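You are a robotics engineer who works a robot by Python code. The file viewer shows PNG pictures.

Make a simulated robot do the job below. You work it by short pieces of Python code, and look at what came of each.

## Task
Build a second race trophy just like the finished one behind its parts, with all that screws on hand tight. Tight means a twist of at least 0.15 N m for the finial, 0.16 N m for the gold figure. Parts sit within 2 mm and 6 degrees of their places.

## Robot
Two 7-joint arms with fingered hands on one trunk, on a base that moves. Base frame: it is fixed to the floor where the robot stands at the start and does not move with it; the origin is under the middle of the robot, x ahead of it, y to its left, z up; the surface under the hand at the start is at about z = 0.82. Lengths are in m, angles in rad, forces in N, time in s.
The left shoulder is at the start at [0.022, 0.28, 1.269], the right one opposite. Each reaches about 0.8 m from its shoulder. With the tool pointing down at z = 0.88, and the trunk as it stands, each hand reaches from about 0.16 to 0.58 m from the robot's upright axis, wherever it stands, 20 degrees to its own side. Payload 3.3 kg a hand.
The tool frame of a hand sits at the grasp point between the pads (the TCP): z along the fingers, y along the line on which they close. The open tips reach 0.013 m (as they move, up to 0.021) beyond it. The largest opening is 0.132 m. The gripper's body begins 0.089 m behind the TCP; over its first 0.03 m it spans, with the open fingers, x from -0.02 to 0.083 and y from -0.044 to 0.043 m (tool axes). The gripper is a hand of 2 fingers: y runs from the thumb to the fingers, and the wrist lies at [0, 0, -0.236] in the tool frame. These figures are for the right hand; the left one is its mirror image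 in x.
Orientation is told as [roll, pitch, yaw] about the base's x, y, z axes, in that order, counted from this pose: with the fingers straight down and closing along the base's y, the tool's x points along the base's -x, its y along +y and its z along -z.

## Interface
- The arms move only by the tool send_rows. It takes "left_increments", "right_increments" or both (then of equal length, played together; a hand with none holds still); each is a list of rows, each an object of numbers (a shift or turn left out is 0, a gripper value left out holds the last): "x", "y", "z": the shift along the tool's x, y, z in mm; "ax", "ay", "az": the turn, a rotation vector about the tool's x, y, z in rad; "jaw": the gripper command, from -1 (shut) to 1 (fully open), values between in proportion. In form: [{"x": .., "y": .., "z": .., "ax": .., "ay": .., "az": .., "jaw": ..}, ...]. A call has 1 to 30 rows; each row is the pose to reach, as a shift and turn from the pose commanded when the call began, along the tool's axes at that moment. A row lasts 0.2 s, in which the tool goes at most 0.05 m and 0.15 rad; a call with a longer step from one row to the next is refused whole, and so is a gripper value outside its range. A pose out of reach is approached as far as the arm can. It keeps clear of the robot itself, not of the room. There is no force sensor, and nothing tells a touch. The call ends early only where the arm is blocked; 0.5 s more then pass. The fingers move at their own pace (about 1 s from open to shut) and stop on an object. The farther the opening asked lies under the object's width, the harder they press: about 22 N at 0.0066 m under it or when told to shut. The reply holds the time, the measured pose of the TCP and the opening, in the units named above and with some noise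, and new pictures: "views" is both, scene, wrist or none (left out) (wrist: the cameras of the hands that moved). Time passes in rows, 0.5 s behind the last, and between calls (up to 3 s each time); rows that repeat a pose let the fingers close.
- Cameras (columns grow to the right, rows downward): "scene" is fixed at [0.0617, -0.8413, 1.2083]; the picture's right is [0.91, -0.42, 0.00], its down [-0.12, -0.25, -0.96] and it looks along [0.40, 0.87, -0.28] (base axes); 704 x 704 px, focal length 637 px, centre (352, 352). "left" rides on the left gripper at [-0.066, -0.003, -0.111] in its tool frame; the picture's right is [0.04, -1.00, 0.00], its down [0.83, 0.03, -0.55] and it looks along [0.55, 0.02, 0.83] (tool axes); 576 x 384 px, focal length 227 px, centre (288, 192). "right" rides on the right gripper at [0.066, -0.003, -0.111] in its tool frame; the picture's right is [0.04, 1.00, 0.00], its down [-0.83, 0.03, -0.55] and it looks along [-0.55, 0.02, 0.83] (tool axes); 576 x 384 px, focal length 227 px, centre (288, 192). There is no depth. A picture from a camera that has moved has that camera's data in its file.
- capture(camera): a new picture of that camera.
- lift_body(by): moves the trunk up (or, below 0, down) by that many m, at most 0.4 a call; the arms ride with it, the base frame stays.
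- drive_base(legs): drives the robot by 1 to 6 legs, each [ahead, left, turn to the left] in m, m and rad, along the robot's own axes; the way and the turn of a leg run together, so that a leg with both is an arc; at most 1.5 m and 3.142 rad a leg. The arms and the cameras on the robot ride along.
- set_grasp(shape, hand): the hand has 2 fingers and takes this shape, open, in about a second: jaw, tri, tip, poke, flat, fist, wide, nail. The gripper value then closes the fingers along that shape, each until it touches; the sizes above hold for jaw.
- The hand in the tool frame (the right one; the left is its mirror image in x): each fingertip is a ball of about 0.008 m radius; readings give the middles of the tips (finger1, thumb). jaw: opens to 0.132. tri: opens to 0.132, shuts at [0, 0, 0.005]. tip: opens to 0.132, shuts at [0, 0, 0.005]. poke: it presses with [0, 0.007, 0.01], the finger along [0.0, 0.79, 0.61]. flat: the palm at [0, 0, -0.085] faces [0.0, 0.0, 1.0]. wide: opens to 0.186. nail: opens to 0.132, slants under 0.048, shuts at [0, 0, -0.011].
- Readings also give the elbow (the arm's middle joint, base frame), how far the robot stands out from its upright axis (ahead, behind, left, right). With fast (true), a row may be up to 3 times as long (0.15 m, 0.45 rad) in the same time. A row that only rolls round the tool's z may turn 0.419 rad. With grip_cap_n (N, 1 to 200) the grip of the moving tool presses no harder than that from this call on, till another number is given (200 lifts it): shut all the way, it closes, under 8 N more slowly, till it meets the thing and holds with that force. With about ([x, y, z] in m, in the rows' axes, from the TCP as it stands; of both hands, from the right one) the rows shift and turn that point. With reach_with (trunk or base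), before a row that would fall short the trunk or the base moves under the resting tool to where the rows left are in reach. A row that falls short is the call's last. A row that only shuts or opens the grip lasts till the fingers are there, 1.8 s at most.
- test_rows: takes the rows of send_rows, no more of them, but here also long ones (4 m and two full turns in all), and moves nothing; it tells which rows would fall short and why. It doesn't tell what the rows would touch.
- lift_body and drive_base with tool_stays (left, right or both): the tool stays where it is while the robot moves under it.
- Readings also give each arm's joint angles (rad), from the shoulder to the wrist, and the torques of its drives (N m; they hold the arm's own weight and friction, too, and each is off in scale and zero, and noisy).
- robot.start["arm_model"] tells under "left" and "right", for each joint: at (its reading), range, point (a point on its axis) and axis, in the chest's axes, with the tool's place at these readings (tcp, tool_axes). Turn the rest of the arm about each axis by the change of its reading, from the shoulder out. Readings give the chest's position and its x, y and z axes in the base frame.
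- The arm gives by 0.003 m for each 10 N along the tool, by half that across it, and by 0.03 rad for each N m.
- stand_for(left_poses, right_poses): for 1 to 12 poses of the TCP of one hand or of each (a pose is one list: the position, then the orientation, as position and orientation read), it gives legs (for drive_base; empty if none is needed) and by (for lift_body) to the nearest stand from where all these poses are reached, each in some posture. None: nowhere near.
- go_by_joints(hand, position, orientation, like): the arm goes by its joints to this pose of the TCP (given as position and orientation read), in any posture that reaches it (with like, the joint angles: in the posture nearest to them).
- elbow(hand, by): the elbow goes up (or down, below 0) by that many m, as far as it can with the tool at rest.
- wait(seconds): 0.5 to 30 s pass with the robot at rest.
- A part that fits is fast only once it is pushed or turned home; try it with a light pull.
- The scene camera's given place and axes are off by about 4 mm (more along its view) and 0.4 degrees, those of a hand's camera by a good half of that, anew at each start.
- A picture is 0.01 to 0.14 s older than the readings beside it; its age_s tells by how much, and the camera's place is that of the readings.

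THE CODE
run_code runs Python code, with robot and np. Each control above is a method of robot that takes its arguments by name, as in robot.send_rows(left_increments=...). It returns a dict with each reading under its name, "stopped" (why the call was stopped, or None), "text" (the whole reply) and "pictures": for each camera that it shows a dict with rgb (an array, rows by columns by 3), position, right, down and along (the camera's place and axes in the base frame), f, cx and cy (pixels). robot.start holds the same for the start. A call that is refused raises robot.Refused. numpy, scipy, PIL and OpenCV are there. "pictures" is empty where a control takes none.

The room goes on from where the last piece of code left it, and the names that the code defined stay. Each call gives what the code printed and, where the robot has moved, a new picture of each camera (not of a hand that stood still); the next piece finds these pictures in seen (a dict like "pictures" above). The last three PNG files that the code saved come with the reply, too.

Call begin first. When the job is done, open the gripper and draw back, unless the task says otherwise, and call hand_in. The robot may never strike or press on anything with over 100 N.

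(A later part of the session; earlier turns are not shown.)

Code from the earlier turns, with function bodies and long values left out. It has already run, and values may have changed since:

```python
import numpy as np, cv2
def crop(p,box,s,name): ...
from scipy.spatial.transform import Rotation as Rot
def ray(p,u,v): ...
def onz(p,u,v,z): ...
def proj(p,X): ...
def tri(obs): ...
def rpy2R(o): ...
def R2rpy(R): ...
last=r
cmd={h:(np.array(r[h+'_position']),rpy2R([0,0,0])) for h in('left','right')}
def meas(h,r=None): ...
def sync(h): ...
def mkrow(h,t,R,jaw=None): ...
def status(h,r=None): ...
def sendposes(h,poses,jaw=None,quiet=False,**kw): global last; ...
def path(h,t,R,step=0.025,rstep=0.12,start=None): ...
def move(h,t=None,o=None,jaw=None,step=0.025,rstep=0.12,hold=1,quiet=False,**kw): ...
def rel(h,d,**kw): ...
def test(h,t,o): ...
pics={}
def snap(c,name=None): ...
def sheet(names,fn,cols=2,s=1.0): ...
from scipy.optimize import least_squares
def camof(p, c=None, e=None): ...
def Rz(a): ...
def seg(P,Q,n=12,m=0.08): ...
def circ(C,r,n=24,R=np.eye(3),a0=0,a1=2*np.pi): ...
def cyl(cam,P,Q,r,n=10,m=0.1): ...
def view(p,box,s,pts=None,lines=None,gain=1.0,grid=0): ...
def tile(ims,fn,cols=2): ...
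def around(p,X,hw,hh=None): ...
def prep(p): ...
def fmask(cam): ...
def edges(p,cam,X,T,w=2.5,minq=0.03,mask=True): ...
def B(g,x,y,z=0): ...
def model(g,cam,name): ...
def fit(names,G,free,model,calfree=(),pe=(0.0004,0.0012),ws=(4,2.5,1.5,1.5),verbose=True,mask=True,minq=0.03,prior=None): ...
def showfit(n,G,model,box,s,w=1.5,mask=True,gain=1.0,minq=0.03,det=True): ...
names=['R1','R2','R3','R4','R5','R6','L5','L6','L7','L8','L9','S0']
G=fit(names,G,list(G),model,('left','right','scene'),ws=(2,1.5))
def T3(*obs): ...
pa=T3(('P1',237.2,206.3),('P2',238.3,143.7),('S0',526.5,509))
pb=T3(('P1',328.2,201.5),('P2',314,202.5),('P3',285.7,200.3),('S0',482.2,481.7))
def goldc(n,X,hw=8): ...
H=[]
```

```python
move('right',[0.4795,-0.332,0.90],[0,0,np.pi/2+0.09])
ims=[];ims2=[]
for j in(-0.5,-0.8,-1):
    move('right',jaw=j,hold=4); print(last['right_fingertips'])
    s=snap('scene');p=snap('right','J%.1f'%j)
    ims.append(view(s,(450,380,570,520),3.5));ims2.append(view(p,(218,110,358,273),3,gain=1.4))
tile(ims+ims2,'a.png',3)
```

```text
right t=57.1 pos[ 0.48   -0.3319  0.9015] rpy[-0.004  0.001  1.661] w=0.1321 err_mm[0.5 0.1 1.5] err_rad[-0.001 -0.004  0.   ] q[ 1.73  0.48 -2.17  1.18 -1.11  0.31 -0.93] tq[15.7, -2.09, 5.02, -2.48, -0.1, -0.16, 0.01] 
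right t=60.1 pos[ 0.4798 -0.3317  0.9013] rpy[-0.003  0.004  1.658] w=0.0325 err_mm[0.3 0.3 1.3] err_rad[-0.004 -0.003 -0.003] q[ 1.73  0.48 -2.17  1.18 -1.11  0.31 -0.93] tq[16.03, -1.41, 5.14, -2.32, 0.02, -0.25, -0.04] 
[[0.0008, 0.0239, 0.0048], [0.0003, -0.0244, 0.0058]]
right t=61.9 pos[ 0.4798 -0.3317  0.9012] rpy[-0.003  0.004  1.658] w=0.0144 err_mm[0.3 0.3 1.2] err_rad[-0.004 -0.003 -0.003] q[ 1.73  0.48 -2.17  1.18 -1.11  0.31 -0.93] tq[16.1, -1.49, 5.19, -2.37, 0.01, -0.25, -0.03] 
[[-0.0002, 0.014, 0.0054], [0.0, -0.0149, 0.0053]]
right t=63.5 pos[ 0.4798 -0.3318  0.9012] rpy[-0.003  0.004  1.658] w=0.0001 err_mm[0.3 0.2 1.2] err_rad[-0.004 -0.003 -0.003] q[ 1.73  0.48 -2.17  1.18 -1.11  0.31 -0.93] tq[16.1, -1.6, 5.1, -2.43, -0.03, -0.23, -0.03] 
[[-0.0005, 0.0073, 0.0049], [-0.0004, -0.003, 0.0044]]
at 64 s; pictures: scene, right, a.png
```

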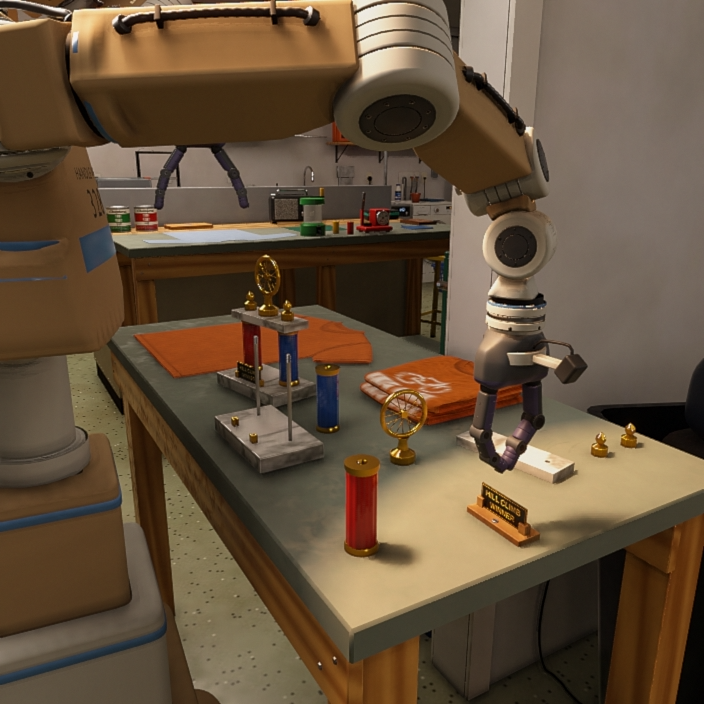

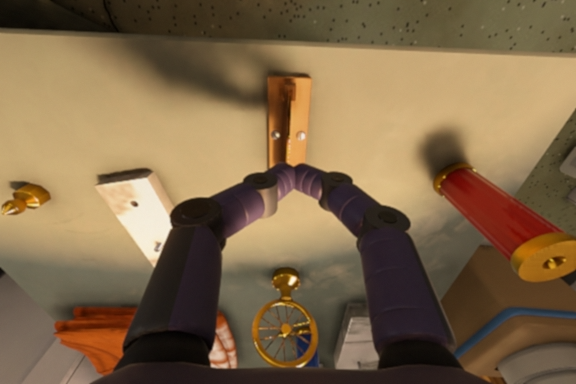

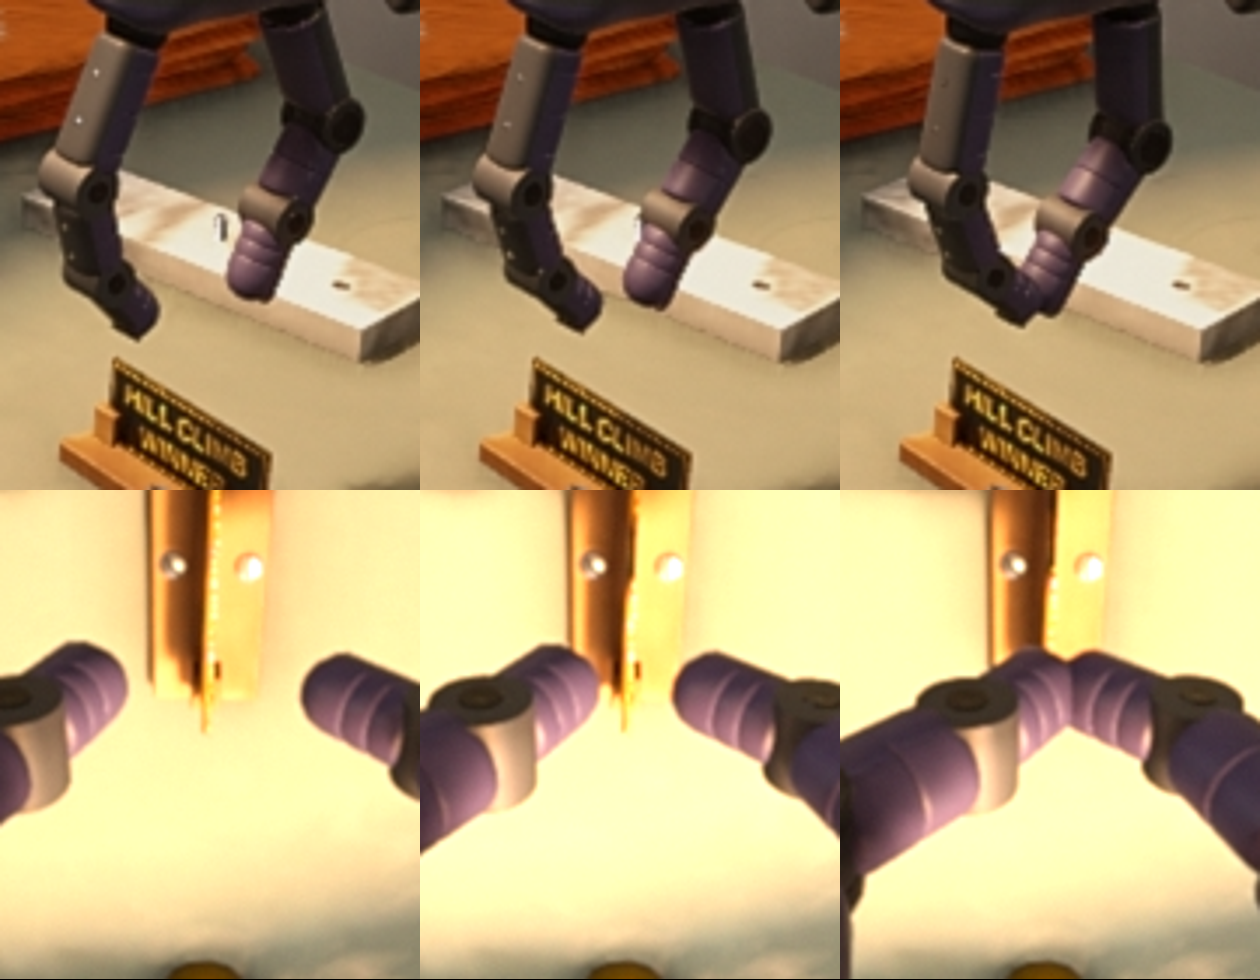

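```python
def tool2w(p,x):
    t,R=p['tool']; return t+np.asarray(x)@R.T
def sph(cam,C,r,n=40):
    v=cam['position']-C;d=np.linalg.norm(v);v=v/d;a=np.cross(v,[1,0.3,0.2]);a/=np.linalg.norm(a);b=np.cross(v,a);th=np.arange(n)*2*np.pi/n
    return C+r*r/d*v+r*np.sqrt(1-r*r/d/d)*(np.cos(th)[:,None]*a+np.sin(th)[:,None]*b), -np.sin(th)[:,None]*a+np.cos(th)[:,None]*b
ims=[]
for n,tips in (('J-0.5',[[0.0008, 0.0239, 0.0048], [0.0003, -0.0244, 0.0058]]),('J-0.8',[[-0.0002, 0.014, 0.0054], [0.0, -0.0149, 0.0053]])):
    p=pics[n];cam=camof(p)
    pts=[('cyan',proj(cam,sph(cam,tool2w(p,c),0.008)[0])) for c in tips]+[('red',proj(cam,np.array([pa,pb])))]
    ims.append(view(p,(228,80,348,200),5.4,pts=pts,grid=10))
tile(ims,'a.png')
```

```text
at 64 s; pictures: a.png
```

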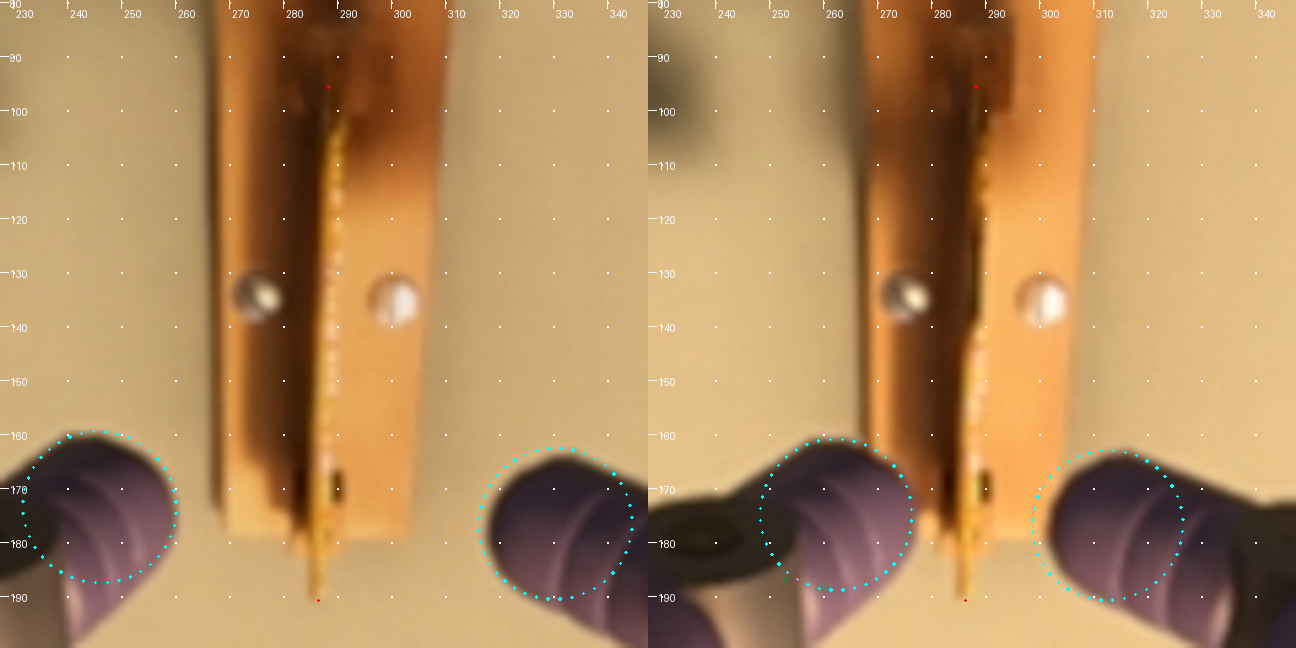

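```python
def goto(h,t,o=None,n=2,tol=0.0003,step=0.02,quiet=False,**kw):
    # reach a MEASURED pose: keeps the present offset between command and reading
    t=np.array(t,float); R=meas(h)[1] if o is None else (o if np.ndim(o)==2 else rpy2R(o))
    for i in range(n):
        tm,Rm=meas(h); dt=t-tm; dR=R@Rm.T
        if i>0 and np.linalg.norm(dt)<tol and Rot.from_matrix(dR).magnitude()<0.002: break
        move(h,cmd[h][0]+dt,dR@cmd[h][1],step=step,quiet=True,**kw)
    if not quiet: status(h)
move('right',jaw=-0.7,hold=2,quiet=True)
goto('right',[0.4809,-0.3321,0.853],[0,0,np.pi/2+0.092],step=0.01)
p=snap('right','P4');s=snap('scene')
tile([view(p,(228,80,348,240),5,grid=10),view(s,(450,420,570,560),5)],'a.png')
```

```text
right t=66.8 pos[ 0.4807 -0.3336  0.8523] rpy[0.003 0.003 1.661] w=0.0191 err_mm[-0.1  0.   1.3] err_rad[-0.004 -0.001 -0.005] q[ 1.61  0.43 -2.2   1.06 -1.03  0.3  -0.96] tq[16.0, -1.33, 4.41, -2.51, -0.13, -0.27, -0.01]
at 67 s; pictures: scene, right, a.png
```

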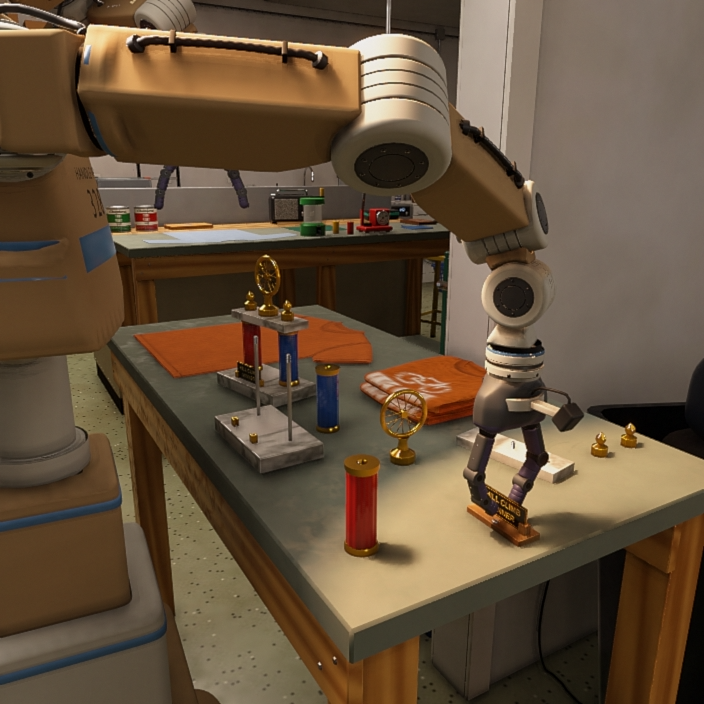

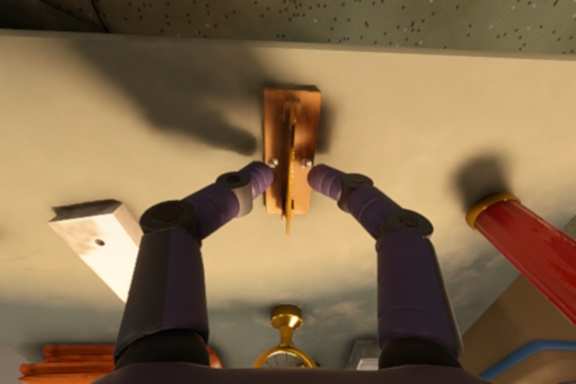

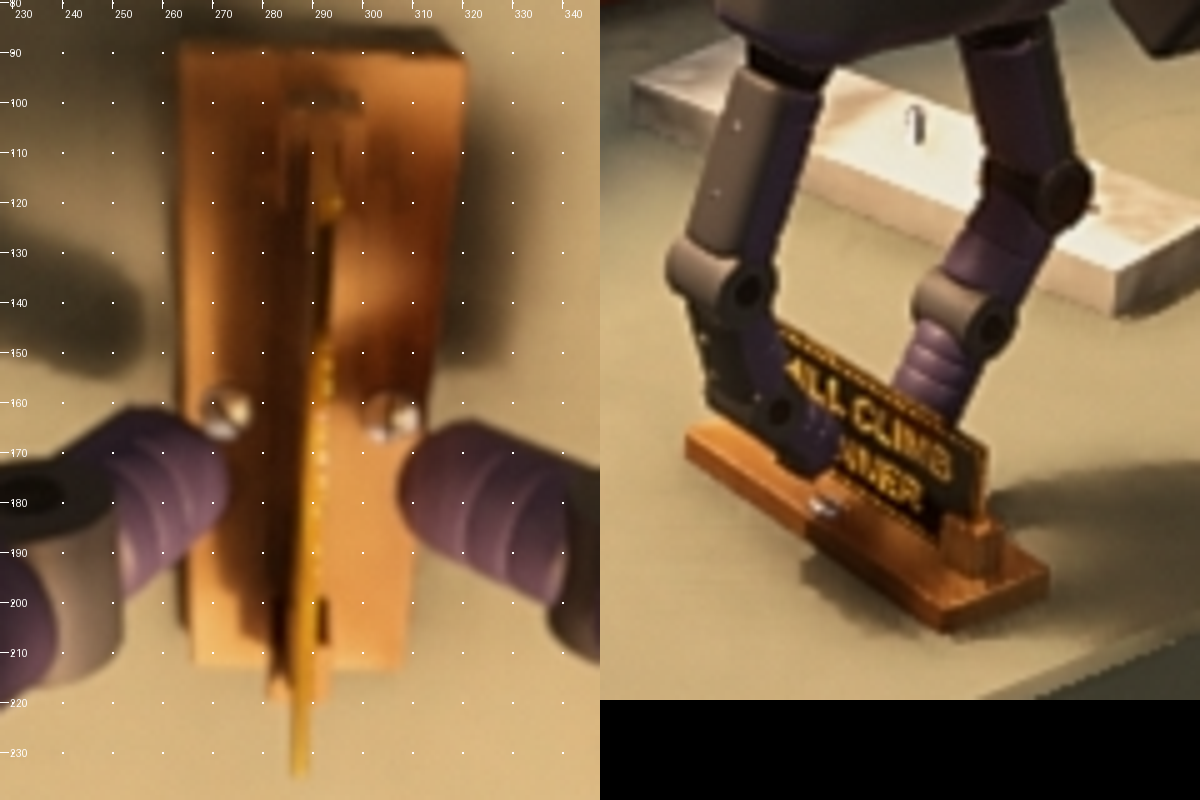

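```python
rel('right',[0,0.0012,0],hold=2)
move('right',jaw=-1,hold=6,grip_cap_n=15); print(last['right_fingertips'])
p0=snap('right','P5')
rel('right',[0,0,0.03],step=0.005)
print(last['right_fingertips'])
p=snap('right','P6');s=snap('scene','P6s')
tile([view(p0,(238,80,338,240),4,grid=10),view(p,(238,80,338,240),4,grid=10),view(s,(450,400,570,560),4)],'a.png',3)
```

```text
right t=67.6 pos[ 0.4814 -0.3304  0.8522] rpy[0.003 0.005 1.661] w=0.0191 err_mm[0.6 2.  1.2] err_rad[-0.006 -0.002 -0.005] q[ 1.61  0.43 -2.2   1.06 -1.03  0.3  -0.96] tq[16.71, -1.38, 4.39, -2.5, -0.12, -0.13, -0.05] 
right t=69.8 pos[ 0.4815 -0.3305  0.8522] rpy[0.003 0.003 1.661] w=0.0 err_mm[0.7 1.9 1.2] err_rad[-0.004 -0.001 -0.005] q[ 1.61  0.43 -2.2   1.06 -1.03  0.3  -0.96] tq[16.19, -0.71, 4.53, -2.28, -0.09, -0.2, -0.04] 
[[0.0006, 0.0078, 0.0053], [0.0002, -0.0052, 0.0044]]
right t=71.8 pos[ 0.4801 -0.3322  0.8813] rpy[0.003 0.005 1.661] w=0.0 err_mm[-0.7  0.2  0.3] err_rad[-0.006 -0.002 -0.005] q[ 1.68  0.46 -2.18  1.12 -1.09  0.31 -0.95] tq[16.04, -0.63, 5.07, -2.18, 0.0, -0.32, 0.0] 
[[0.0006, 0.0078, 0.0053], [0.0002, -0.0052, 0.0044]]
at 72 s; pictures: scene, right, a.png
```

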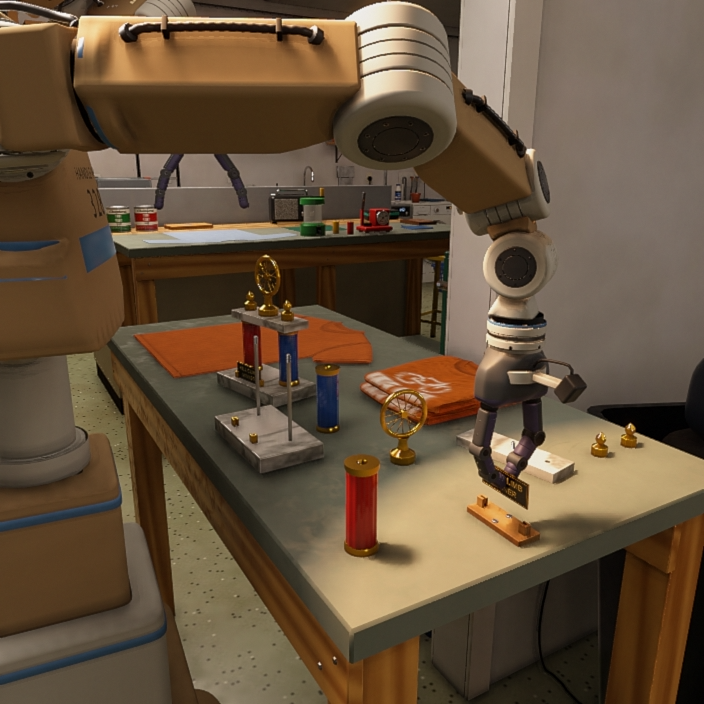

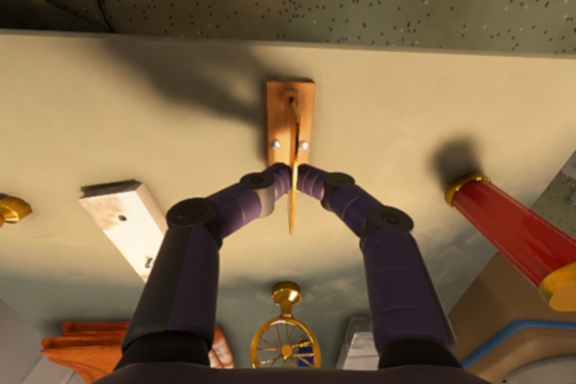

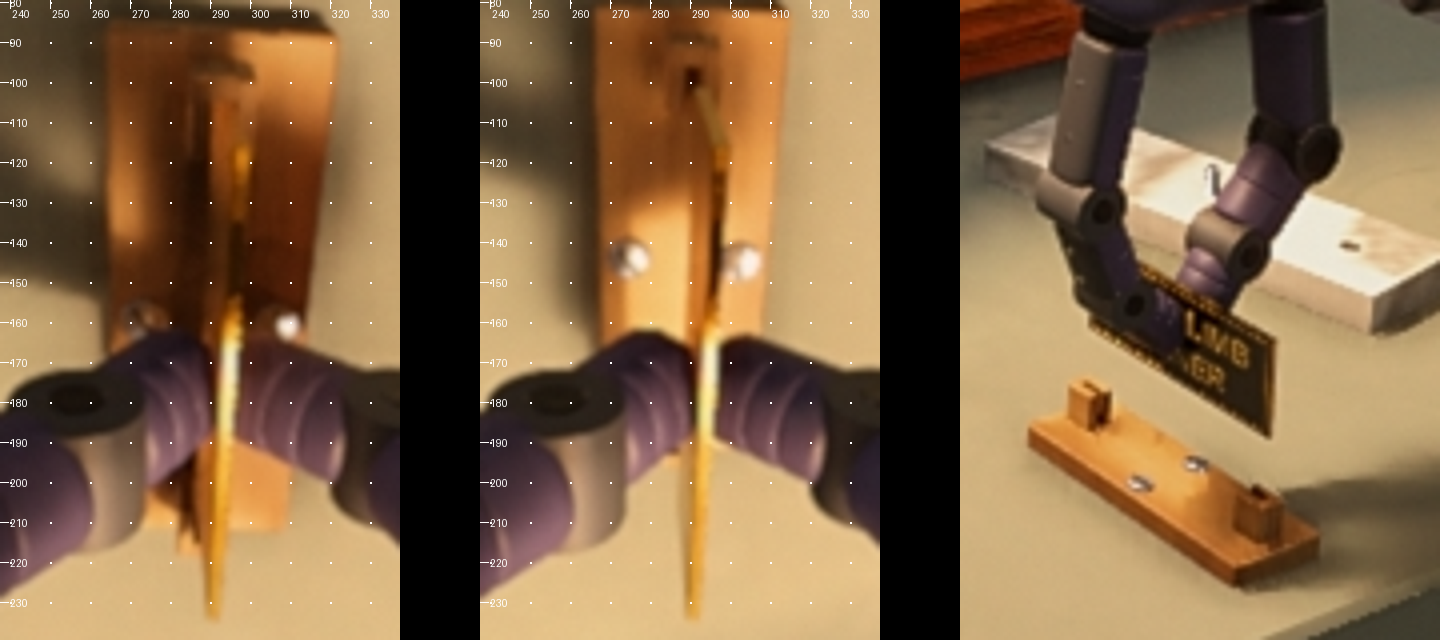

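```python
move('right',[0.46,-0.32,1.01])
Hc=(H[0]+H[1])/2; print(Hc)
yawP=np.pi/2+G['ba']
move('right',[0.275,-0.10,1.01],[0,0,yawP])
move('right',[Hc[0]+0.001,Hc[1],1.01])
move('right',[Hc[0]+0.001,Hc[1],0.90],step=0.015)
print(test('left',[0.25,0.20,1.10],[0,0,1.9]))
```

```text
right t=73.6 pos[ 0.4609 -0.3195  1.0112] rpy[0.001 0.003 1.661] w=0.0 err_mm[0.9 0.5 1.2] err_rad[-0.004 -0.003 -0.005] q[ 2.01  0.52 -2.17  1.39 -1.27  0.43 -0.84] tq[15.4, -3.24, 5.7, -2.72, -0.12, -0.14, -0.07] 
[ 0.2694 -0.016   0.8501]
right t=77.2 pos[ 0.2729 -0.098   1.0104] rpy[0.002 0.002 1.686] w=0.0 err_mm[-2.1  2.   0.4] err_rad[-0.002  0.002 -0.004] q[ 2.01  0.14 -1.78  2.15 -1.21  0.28  0.33] tq[11.34, 1.42, 5.86, -1.99, -0.04, -0.26, -0.06] 
right t=78.7 pos[ 0.2728 -0.0132  1.0097] rpy[0.002 0.004 1.686] w=0.0 err_mm[ 2.4  2.8 -0.3] err_rad[-0.004  0.002 -0.004] q[ 2.01 -0.14 -1.77  1.87 -1.2   0.33  0.34] tq[11.25, 3.45, 6.49, -2.14, 0.05, -0.28, -0.01] 
right t=80.6 pos[ 0.2697 -0.0155  0.901 ] rpy[0.004 0.004 1.686] w=0.0 err_mm[-0.7  0.5  1. ] err_rad[-0.004  0.004 -0.004] q[ 1.75 -0.21 -1.98  1.78 -1.1   0.07  0.28] tq[12.22, 1.31, 6.37, -1.36, 0.08, -0.29, 0.01] 
every row is in reach
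left fingertips at the last pose, as now bent (base frame): [[0.18, 0.176, 1.096], [0.321, 0.224, 1.095]]
at 81 s; pictures: scene, right
```

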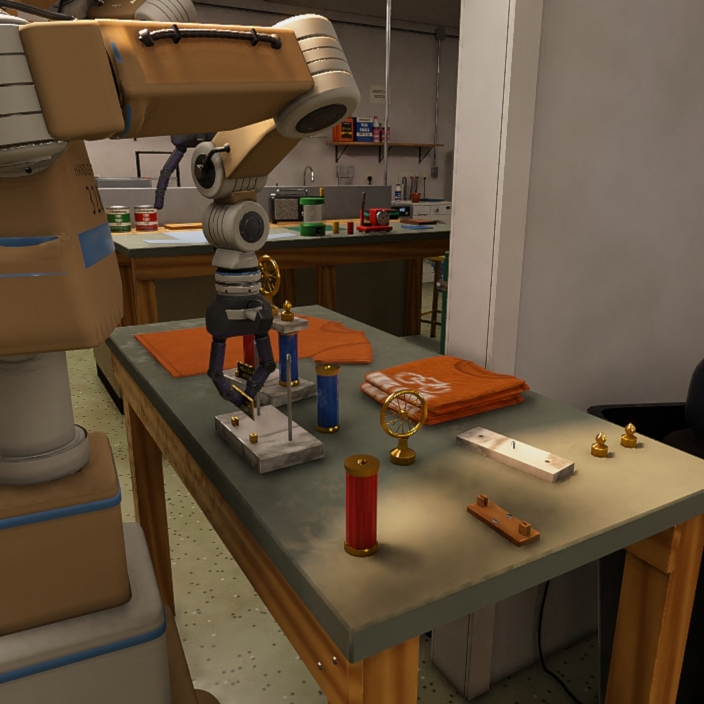

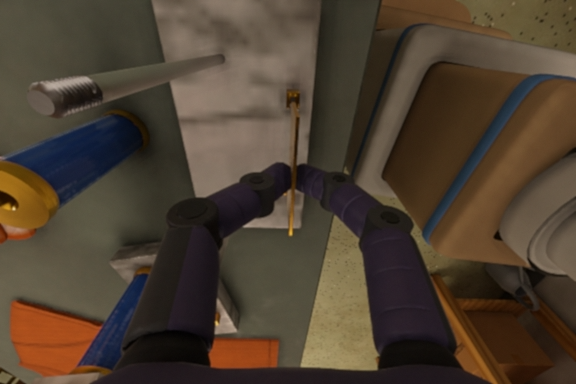

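```python
move('left',[0.25,0.22,1.13],[0,0,2.0],jaw=0.0)
move('left',[0.23,0.19,1.0],[0,0,2.0])
for t,o in (([0.22,0.11,0.90],[0,0,2.1]),([0.20,0.10,0.88],[0,0,2.2]),([0.24,0.12,0.90],[0,0,2.0])):
    print(test('left',t,o))
```

```text
left t=82.8 pos[0.2497 0.2207 1.1319] rpy[0.005 0.003 1.999] w=0.0654 err_mm[-0.3  0.7  1.9] err_rad[-0.005  0.003 -0.001] q[ 2.59  0.6  -1.92  2.4  -1.1   0.72  0.69] tq[7.16, -3.03, 3.58, -3.87, -0.01, 0.07, 0.03] 
left t=84.7 pos[0.2284 0.1872 1.0002] rpy[ 0.006 -0.005  1.999] w=0.0654 err_mm[-1.6 -2.8  0.2] err_rad[ 0.002  0.008 -0.001] q[ 2.57  0.02 -2.55  2.52 -0.33  0.13  0.89] tq[8.01, 1.38, 1.42, -1.76, 0.03, 0.1, -0.04] 
every row is in reach
left fingertips at the last pose, as now bent (base frame): [[0.184, 0.089, 0.896], [0.255, 0.13, 0.895]]
every row is in reach
left fingertips at the last pose, as now bent (base frame): [[0.166, 0.076, 0.876], [0.233, 0.124, 0.875]]
every row is in reach
left fingertips at the last pose, as now bent (base frame): [[0.202, 0.103, 0.895], [0.277, 0.137, 0.895]]
at 85 s; pictures: scene, left
```

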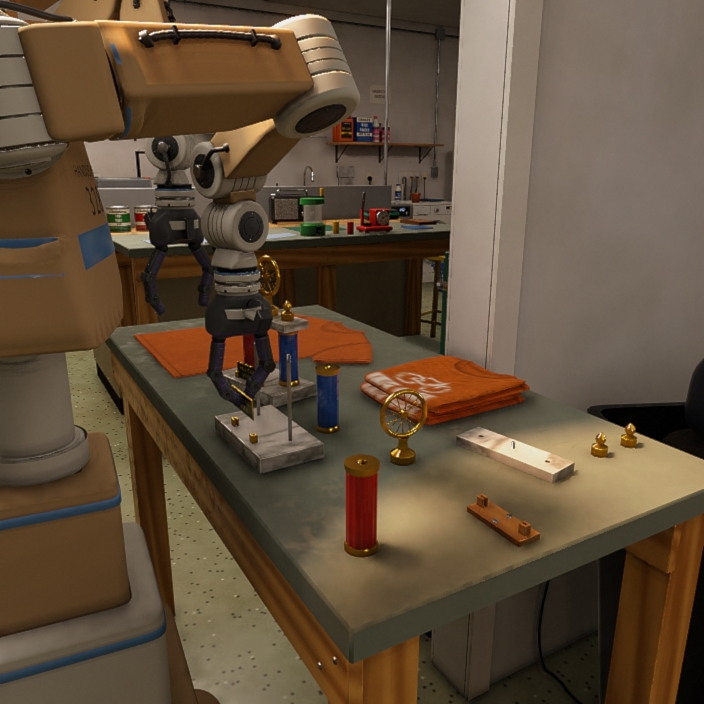

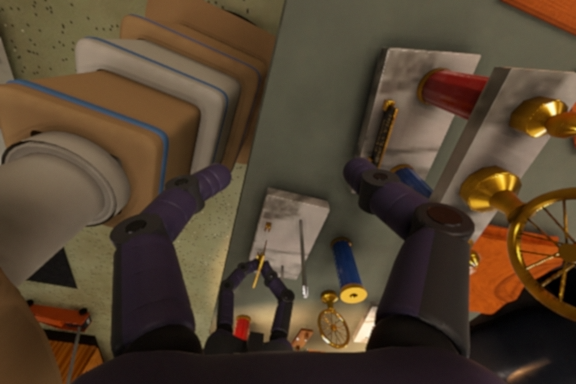

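```python
move('left',[0.205,0.11,0.89],[0,0,2.2],step=0.015)
def snap3(tag,cams=('right','left','scene')):
    global last
    last=robot.wait(seconds=0.5)
    return [snap(c,tag+c[0]) for c in cams]
a,b,c=snap3('Q1')
X=Hc+[0,0,0.02]
tile([view(a,(238,70,338,250),4,grid=10,gain=1.3),view(b,around(b,X,60,90),4,grid=10,gain=1.3),view(c,around(c,X,30,45),8,grid=10,gain=1.3)],'a.png',3)
```

```text
left t=87.8 pos[0.2049 0.111  0.8901] rpy[-0.001  0.002  2.2  ] w=0.0654 err_mm[-0.1  1.   0.1] err_rad[-0.001 -0.002  0.   ] q[ 1.89 -0.12 -2.21  2.29 -0.86 -0.18  1.31] tq[9.17, 1.27, 3.65, 0.11, 0.15, -0.06, -0.03]
at 88 s; pictures: scene, left, a.png
```

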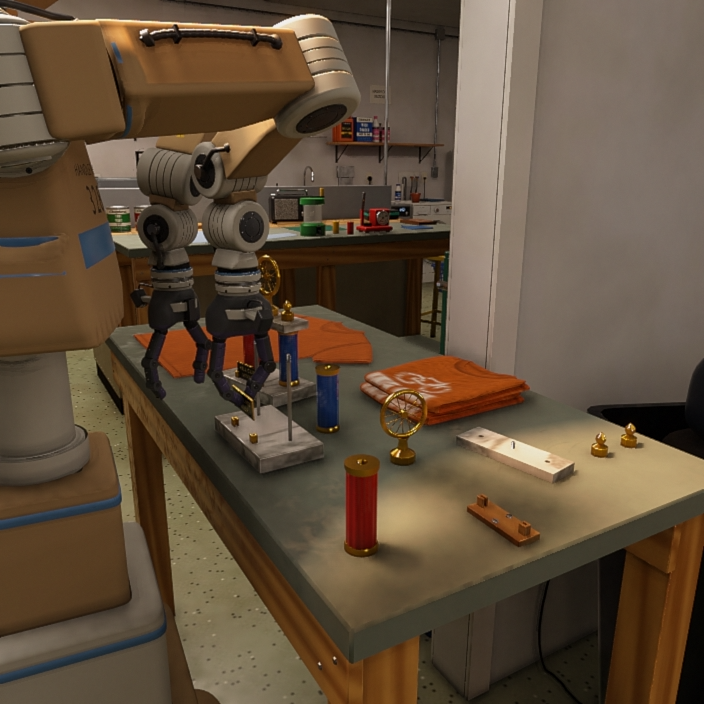

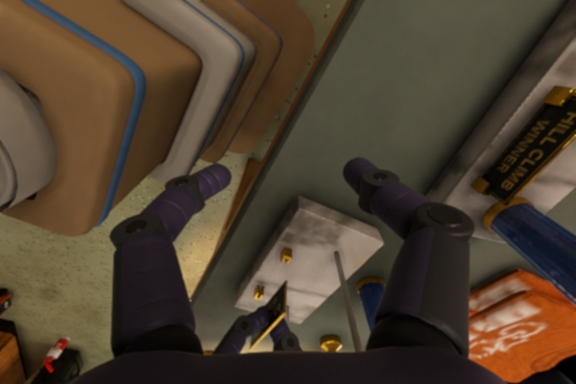

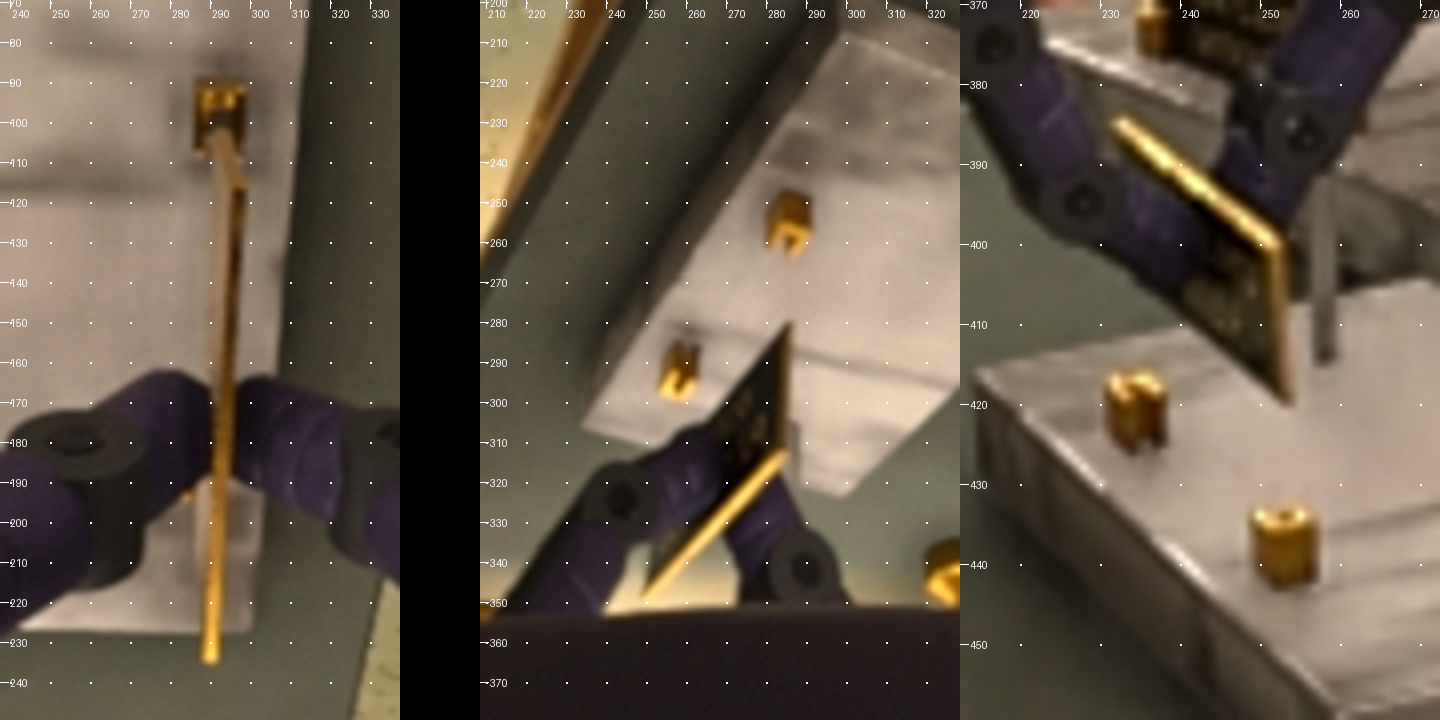

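```python
def basemodel(g,cam,name):
    out=[];a,b=g['bW']/2,g['bL']/2
    cs=[B(g,-a,-b),B(g,-a,b),B(g,a,b),B(g,a,-b)]
    for i in range(4): out.append(seg(cs[i],cs[(i+1)%4],20 if i%2==0 else 12))
    for sgn in(-1,1): out.append(cyl(cam,B(g,g['rx'],sgn*g['rs'],0.005),B(g,g['rx'],sgn*g['rs'],0.11),g['rr'],12))
    X=np.vstack([o[0] for o in out]);T=np.vstack([o[1] for o in out])
    return X,T,np.ones(len(X),bool)
def fit2(names,G,free,model=None,pts={},pe=(0.0008,0.002),ws=(3,2,1.5),minq=0.03,prior=None,mask=False,verbose=True,es=0.5):
    G=dict(G);G0=dict(G)
    for w in (ws if model else (1,)):
        obs={}
        for n in names:
            if model:
                p=pics[n];cam=camof(p);X,T,keep=model(G,cam,n);m,nn,ok,q=edges(p,cam,X,T,w,minq,mask);obs[n]=(m,nn,ok&keep)
        pn=[n for n in names if pics[n]['cam']!='scene'] if pe else []
        x0=np.concatenate([[G[k] for k in free]]+[pics[n].get('e',np.zeros(6)) for n in pn])
        def un(x):
            g=dict(G);g.update(zip(free,x));i=len(free);ee={}
            for n in pn: ee[n]=x[i:i+6];i+=6
            return g,ee
        def res(x,split=False):
            g,ee=un(x);r=[];q=[]
            for n in names:
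                p=pics[n];cam=camof(p,None,ee.get(n))
                if model:
                    m,nn,ok=obs[n];X,T,_=model(g,cam,n);r.append(np.sum((proj(cam,X)-m)*nn,1)[ok])
                else: r.append(np.zeros(0))
                q.append(np.array([proj(cam,f(g))-[u,v] for f,u,v in pts.get(n,[])]).reshape(-1))
            if split: return r,q
            r=np.concatenate(r)/0.3; r=np.sign(r)*np.sqrt(2*np.log1p(r*r/2))*es
            pr=[ee[n]/np.array([pe[0]]*3+[pe[1]]*3) for n in pn]
            if prior: pr.append(np.array([(g[k]-G0[k])/s for k,s in prior.items()]))
            return np.concatenate([r,np.concatenate(q)/0.4]+pr)
        so=least_squares(res,x0,x_scale=0.001,max_nfev=20)
        G,ee=un(so.x)
        for n in pn: pics[n]['e']=ee[n].copy()
    rr,qq=res(so.x,True)
    sd=np.sqrt(np.diag(np.linalg.pinv(so.jac.T@so.jac)))
    if verbose:
        print({k:(round(float(G[k]),4),round(float(s),4)) for k,s in zip(free,sd)})
        for n,r,q in zip(names,rr,qq): print(n,len(r),'med',round(float(np.median(abs(r))),2) if len(r) else None,'e',np.round(pics[n].get('e',np.zeros(6))*1000,1),'pts',np.round(q,1))
    return G
G.update(px=-0.034,py=0,pz=0.03,pa=0,pb=0,pc=0,pL=0.07,pH=0.03,hx=-0.0341,hy=0.0346,hz=0.0075)
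def PL(sy,top): return lambda g:B(g,*(np.array([g['px'],g['py'],g['pz']])+Rot.from_rotvec([g['pa'],g['pb'],g['pc']]).apply([0,sy*g['pL']/2,top*g['pH']])))
def HO(sy): return lambda g:B(g,g['hx'],sy*g['hy'],g['hz'])
pts={'Q1r':[(PL(-1,0),291.7,101.5),(PL(-1,1),297.2,116),(PL(1,1),290,235)],
'Q1l':[(PL(1,0),285.3,279.5),(PL(1,1),283.5,312.3),(PL(-1,1),249,349)]+[(HO(s),*goldc('Q1l',HO(s)(G),10)[1:]) for s in(-1,1)],
'Q1s':[(PL(1,1),231.7,384.5),(PL(-1,1),252,400),(PL(-1,0),253.5,420)]}
G1=fit2(['Q1r','Q1l','Q1s'],G,['px','py','pz','pa','pb','pc','pL','pH'],basemodel,pts)
print(goldc('Q1s',HO(-1)(G),7),proj(camof(pics['Q1s']),HO(-1)(G)),goldc('Q1s',HO(1)(G),7),proj(camof(pics['Q1s']),HO(1)(G)),proj(camof(pics['Q1r']),HO(-1)(G)))
tile([showfit('Q1r',G1,basemodel,(20,0,340,250),2,mask=False),showfit('Q1l',G1,basemodel,(220,180,400,360),3,mask=False)],'a.png')
```

```text
{'px': (-0.0335, 0.0002), 'py': (-0.0016, 0.0002), 'pz': (0.0344, 0.0004), 'pa': (0.008, 0.0043), 'pb': (-0.0562, 0.0077), 'pc': (0.0044, 0.0032), 'pL': (0.0723, 0.0003), 'pH': (0.0294, 0.0004)}
Q1r 64 med 0.14 e [-0.8 -0.2  0.  -0.1 -1.3  1.4] pts [ 0.4  0.4 -0.1 -0.2  0.6 -0.2]
Q1l 80 med 0.4 e [-0.3  0.8 -0.8  0.5  3.3 -0.2] pts [ 0.6 -0.1  0.1  0.   0.3  0.5 -0.  -0.4 -0.1  0.1]
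Q1s 96 med 0.21 e [0. 0. 0. 0. 0. 0.] pts [ 0.4  0.1 -0.1  0.2  0.3  0.1]
('Q1s', np.float64(253.2114718615724), np.float64(438.19015183624134)) [253.1405 437.3526] ('Q1s', np.float64(234.47270861938344), np.float64(420.9477274892157)) [234.6022 420.7774] [292.2087  98.1561]
at 88 s; pictures: a.png
```

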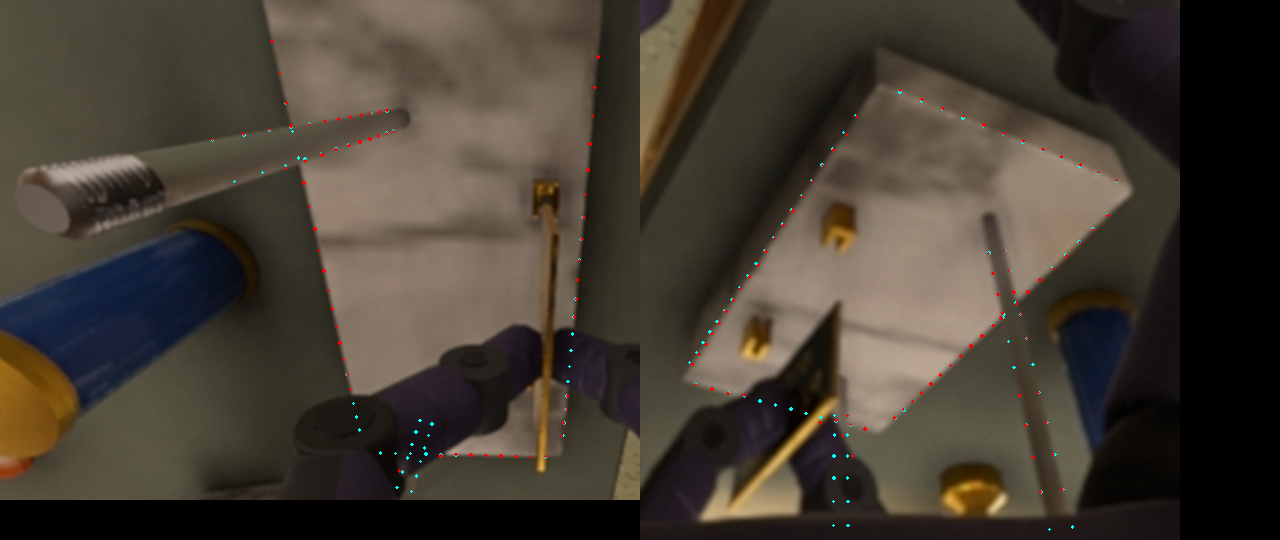

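```python
def adj(h,P,dP,rv=(0,0,0),step=0.006,hold=2,**kw):
    # shift world point P (riding with the tool) by dP and turn by rv about it
    Rd=Rot.from_rotvec(rv).as_matrix(); tm,Rm=meas(h)
    dt=np.array(dP)+(Rd-np.eye(3))@(tm-P)
    move(h,cmd[h][0]+dt,Rd@cmd[h][1],step=step,rstep=0.05,hold=hold,quiet=True,**kw)
    t2,R2=meas(h); got=t2+R2@Rm.T@(P-tm)-P
    print('asked',np.round(np.array(dP)*1000,1),np.round(rv,3),'got',np.round(got*1000,1),np.round(Rot.from_matrix(R2@Rm.T).as_rotvec(),3))
    return got
Rb=Rz(G['ba'])
P=B(G1,G1['px'],G1['py'],G1['pz'])
adj('right',P,Rb@np.array([G['hx']-G1['px'],-G1['py'],0.018-G1['pz']]),Rb@-np.array([G1['pa'],G1['pb'],G1['pc']]))
a,b,c=snap3('Q2')
def show3(a,b,c,X):
    tile([view(a,(258,80,328,250),5,grid=10,gain=1.3),view(b,around(b,X,40,60),7,grid=10,gain=1.3),view(c,around(c,X,22,35),12,grid=10,gain=1.3)],'a.png',3)
show3(a,b,c,Hc+[0,0,0.015])
```

```text
asked [ -0.7   1.6 -16.4] [-0.015  0.055 -0.004] got [ -0.4   2.6 -16.1] [-0.013  0.048 -0.001]
at 90 s; pictures: scene, right, a.png
```

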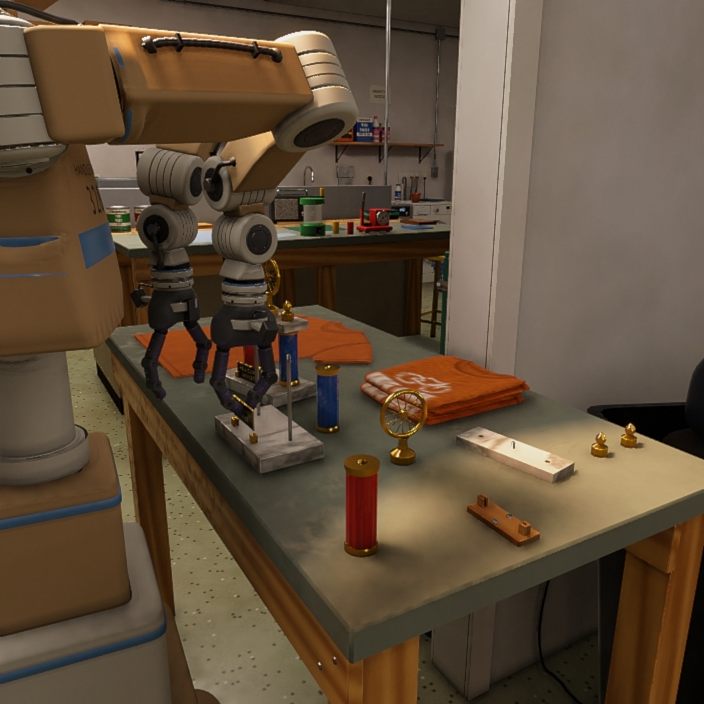

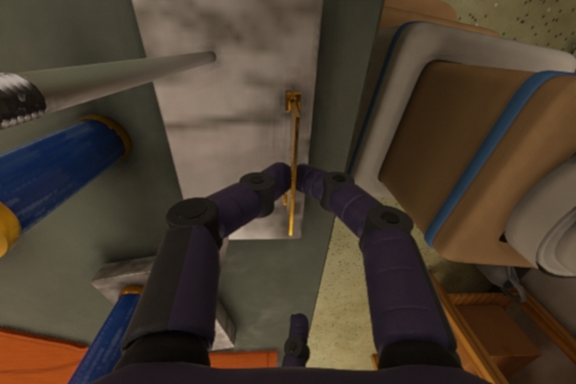

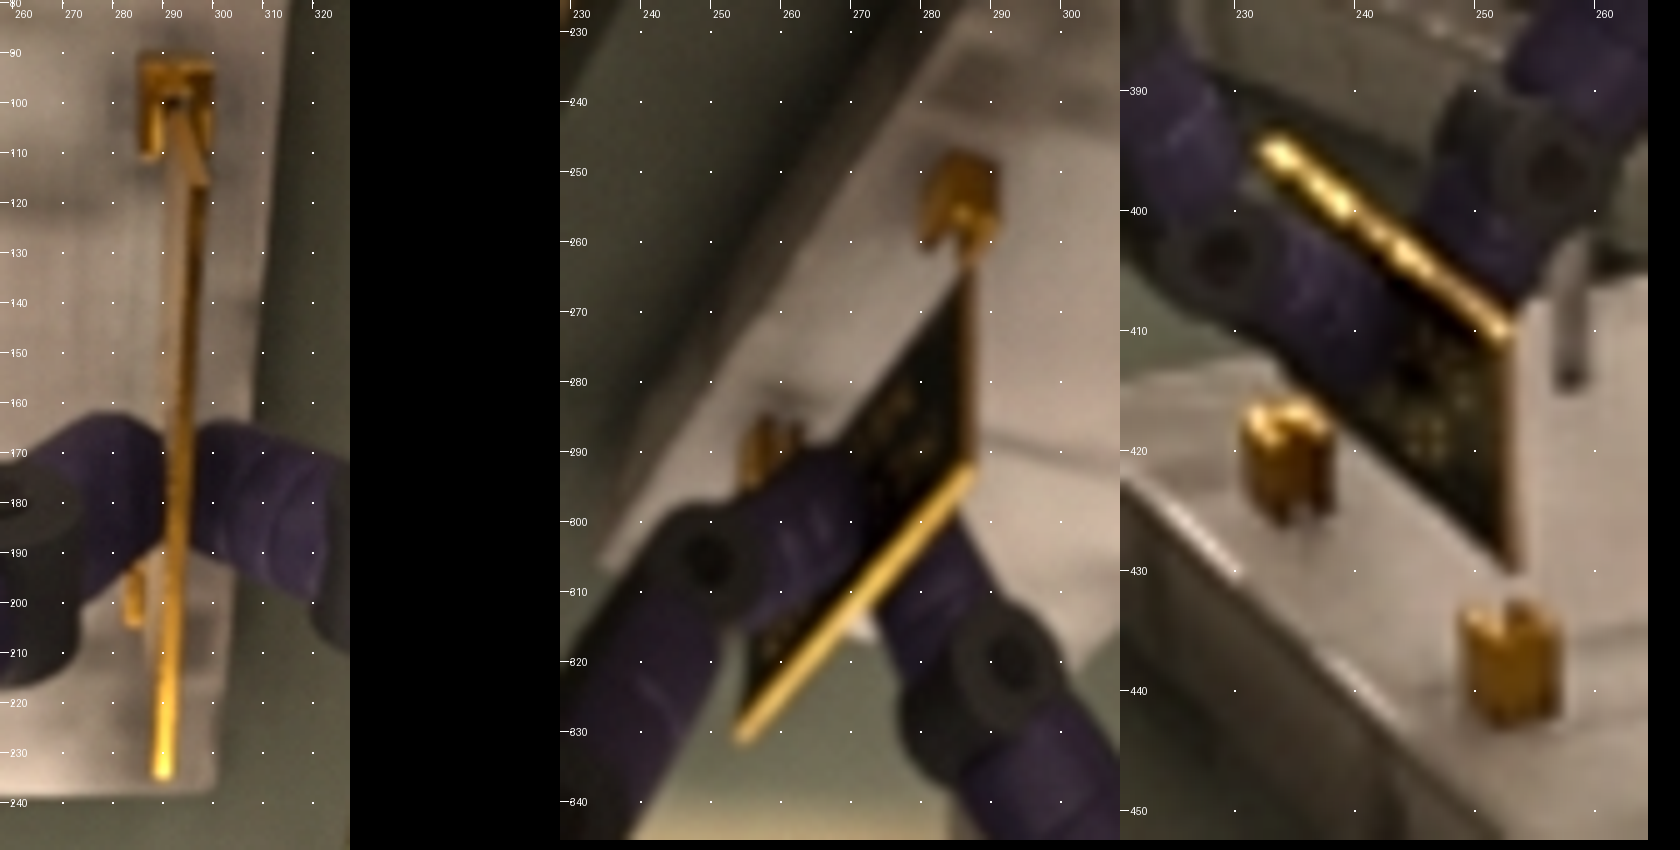

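```python
pts={'Q2r':[(PL(-1,0),292.2,101.5),(PL(-1,1),297.2,116),(PL(1,1),290,235),(HO(-1),292.6,100.0)],
'Q2l':[(PL(1,0),286.8,263),(PL(1,1),287,292.5),(PL(-1,1),254.3,331),(HO(1),285.6,254.3)],
'Q2s':[(PL(1,1),232.7,394.6),(PL(-1,1),252.8,410),(PL(-1,0),253.3,430.2)]}
G2=fit2(['Q2r','Q2l','Q2s'],dict(G1,pz=0.018,pb=0),['px','py','pz','pa','pb','pc','pL','pH'],basemodel,pts)
```

```text
{'px': (-0.0335, 0.0002), 'py': (0.0002, 0.0002), 'pz': (0.0183, 0.0004), 'pa': (-0.0003, 0.0045), 'pb': (0.0029, 0.0077), 'pc': (0.0034, 0.0033), 'pL': (0.072, 0.0003), 'pH': (0.0299, 0.0004)}
Q2r 65 med 0.14 e [ 0.2  0.1  0.6 -0.7 -1.1  0.9] pts [ 0.3  0.1 -0.1 -0.   0.5 -0.2 -0.3 -0.1]
Q2l 75 med 0.37 e [-0.4  0.7 -0.7  0.1  2.9 -0.5] pts [ 0.3 -0.   0.1 -0.1 -0.   0.1  0.4  0.5]
Q2s 95 med 0.26 e [0. 0. 0. 0. 0. 0.] pts [ 0.6 -0.3  0.1 -0.   0.4  0.1]
at 90 s; pictures: none, as the robot has not moved
```

```python
P=B(G2,G2['px'],G2['py'],G2['pz'])
g=adj('right',P,Rb@np.array([-0.0005,-0.0002,-0.004]),step=0.002)
g+=adj('right',P+g,Rb@np.array([0,0,-0.005]),step=0.0015)
a,b,c=snap3('Q3');status('right');show3(a,b,c,Hc+[0,0,0.015])
```

```text
asked [-0.5 -0.3 -4. ] [0 0 0] got [-1.1 -0.7 -5. ] [0. 0. 0.]
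asked [ 0.  0. -5.] [0 0 0] got [ 0.2  0.3 -3.3] [0. 0. 0.]
right t=92.8 pos[ 0.2709 -0.0139  0.8765] rpy[0.052 0.009 1.685] w=0.0 err_mm[0.4 0.4 2. ] err_rad[-0.    -0.004 -0.   ] q[ 1.68 -0.23 -2.04  1.67 -1.07  0.1   0.21] tq[12.47, 0.07, 6.23, -1.48, -0.04, -0.17, -0.04]
at 93 s; pictures: scene, right, a.png
```

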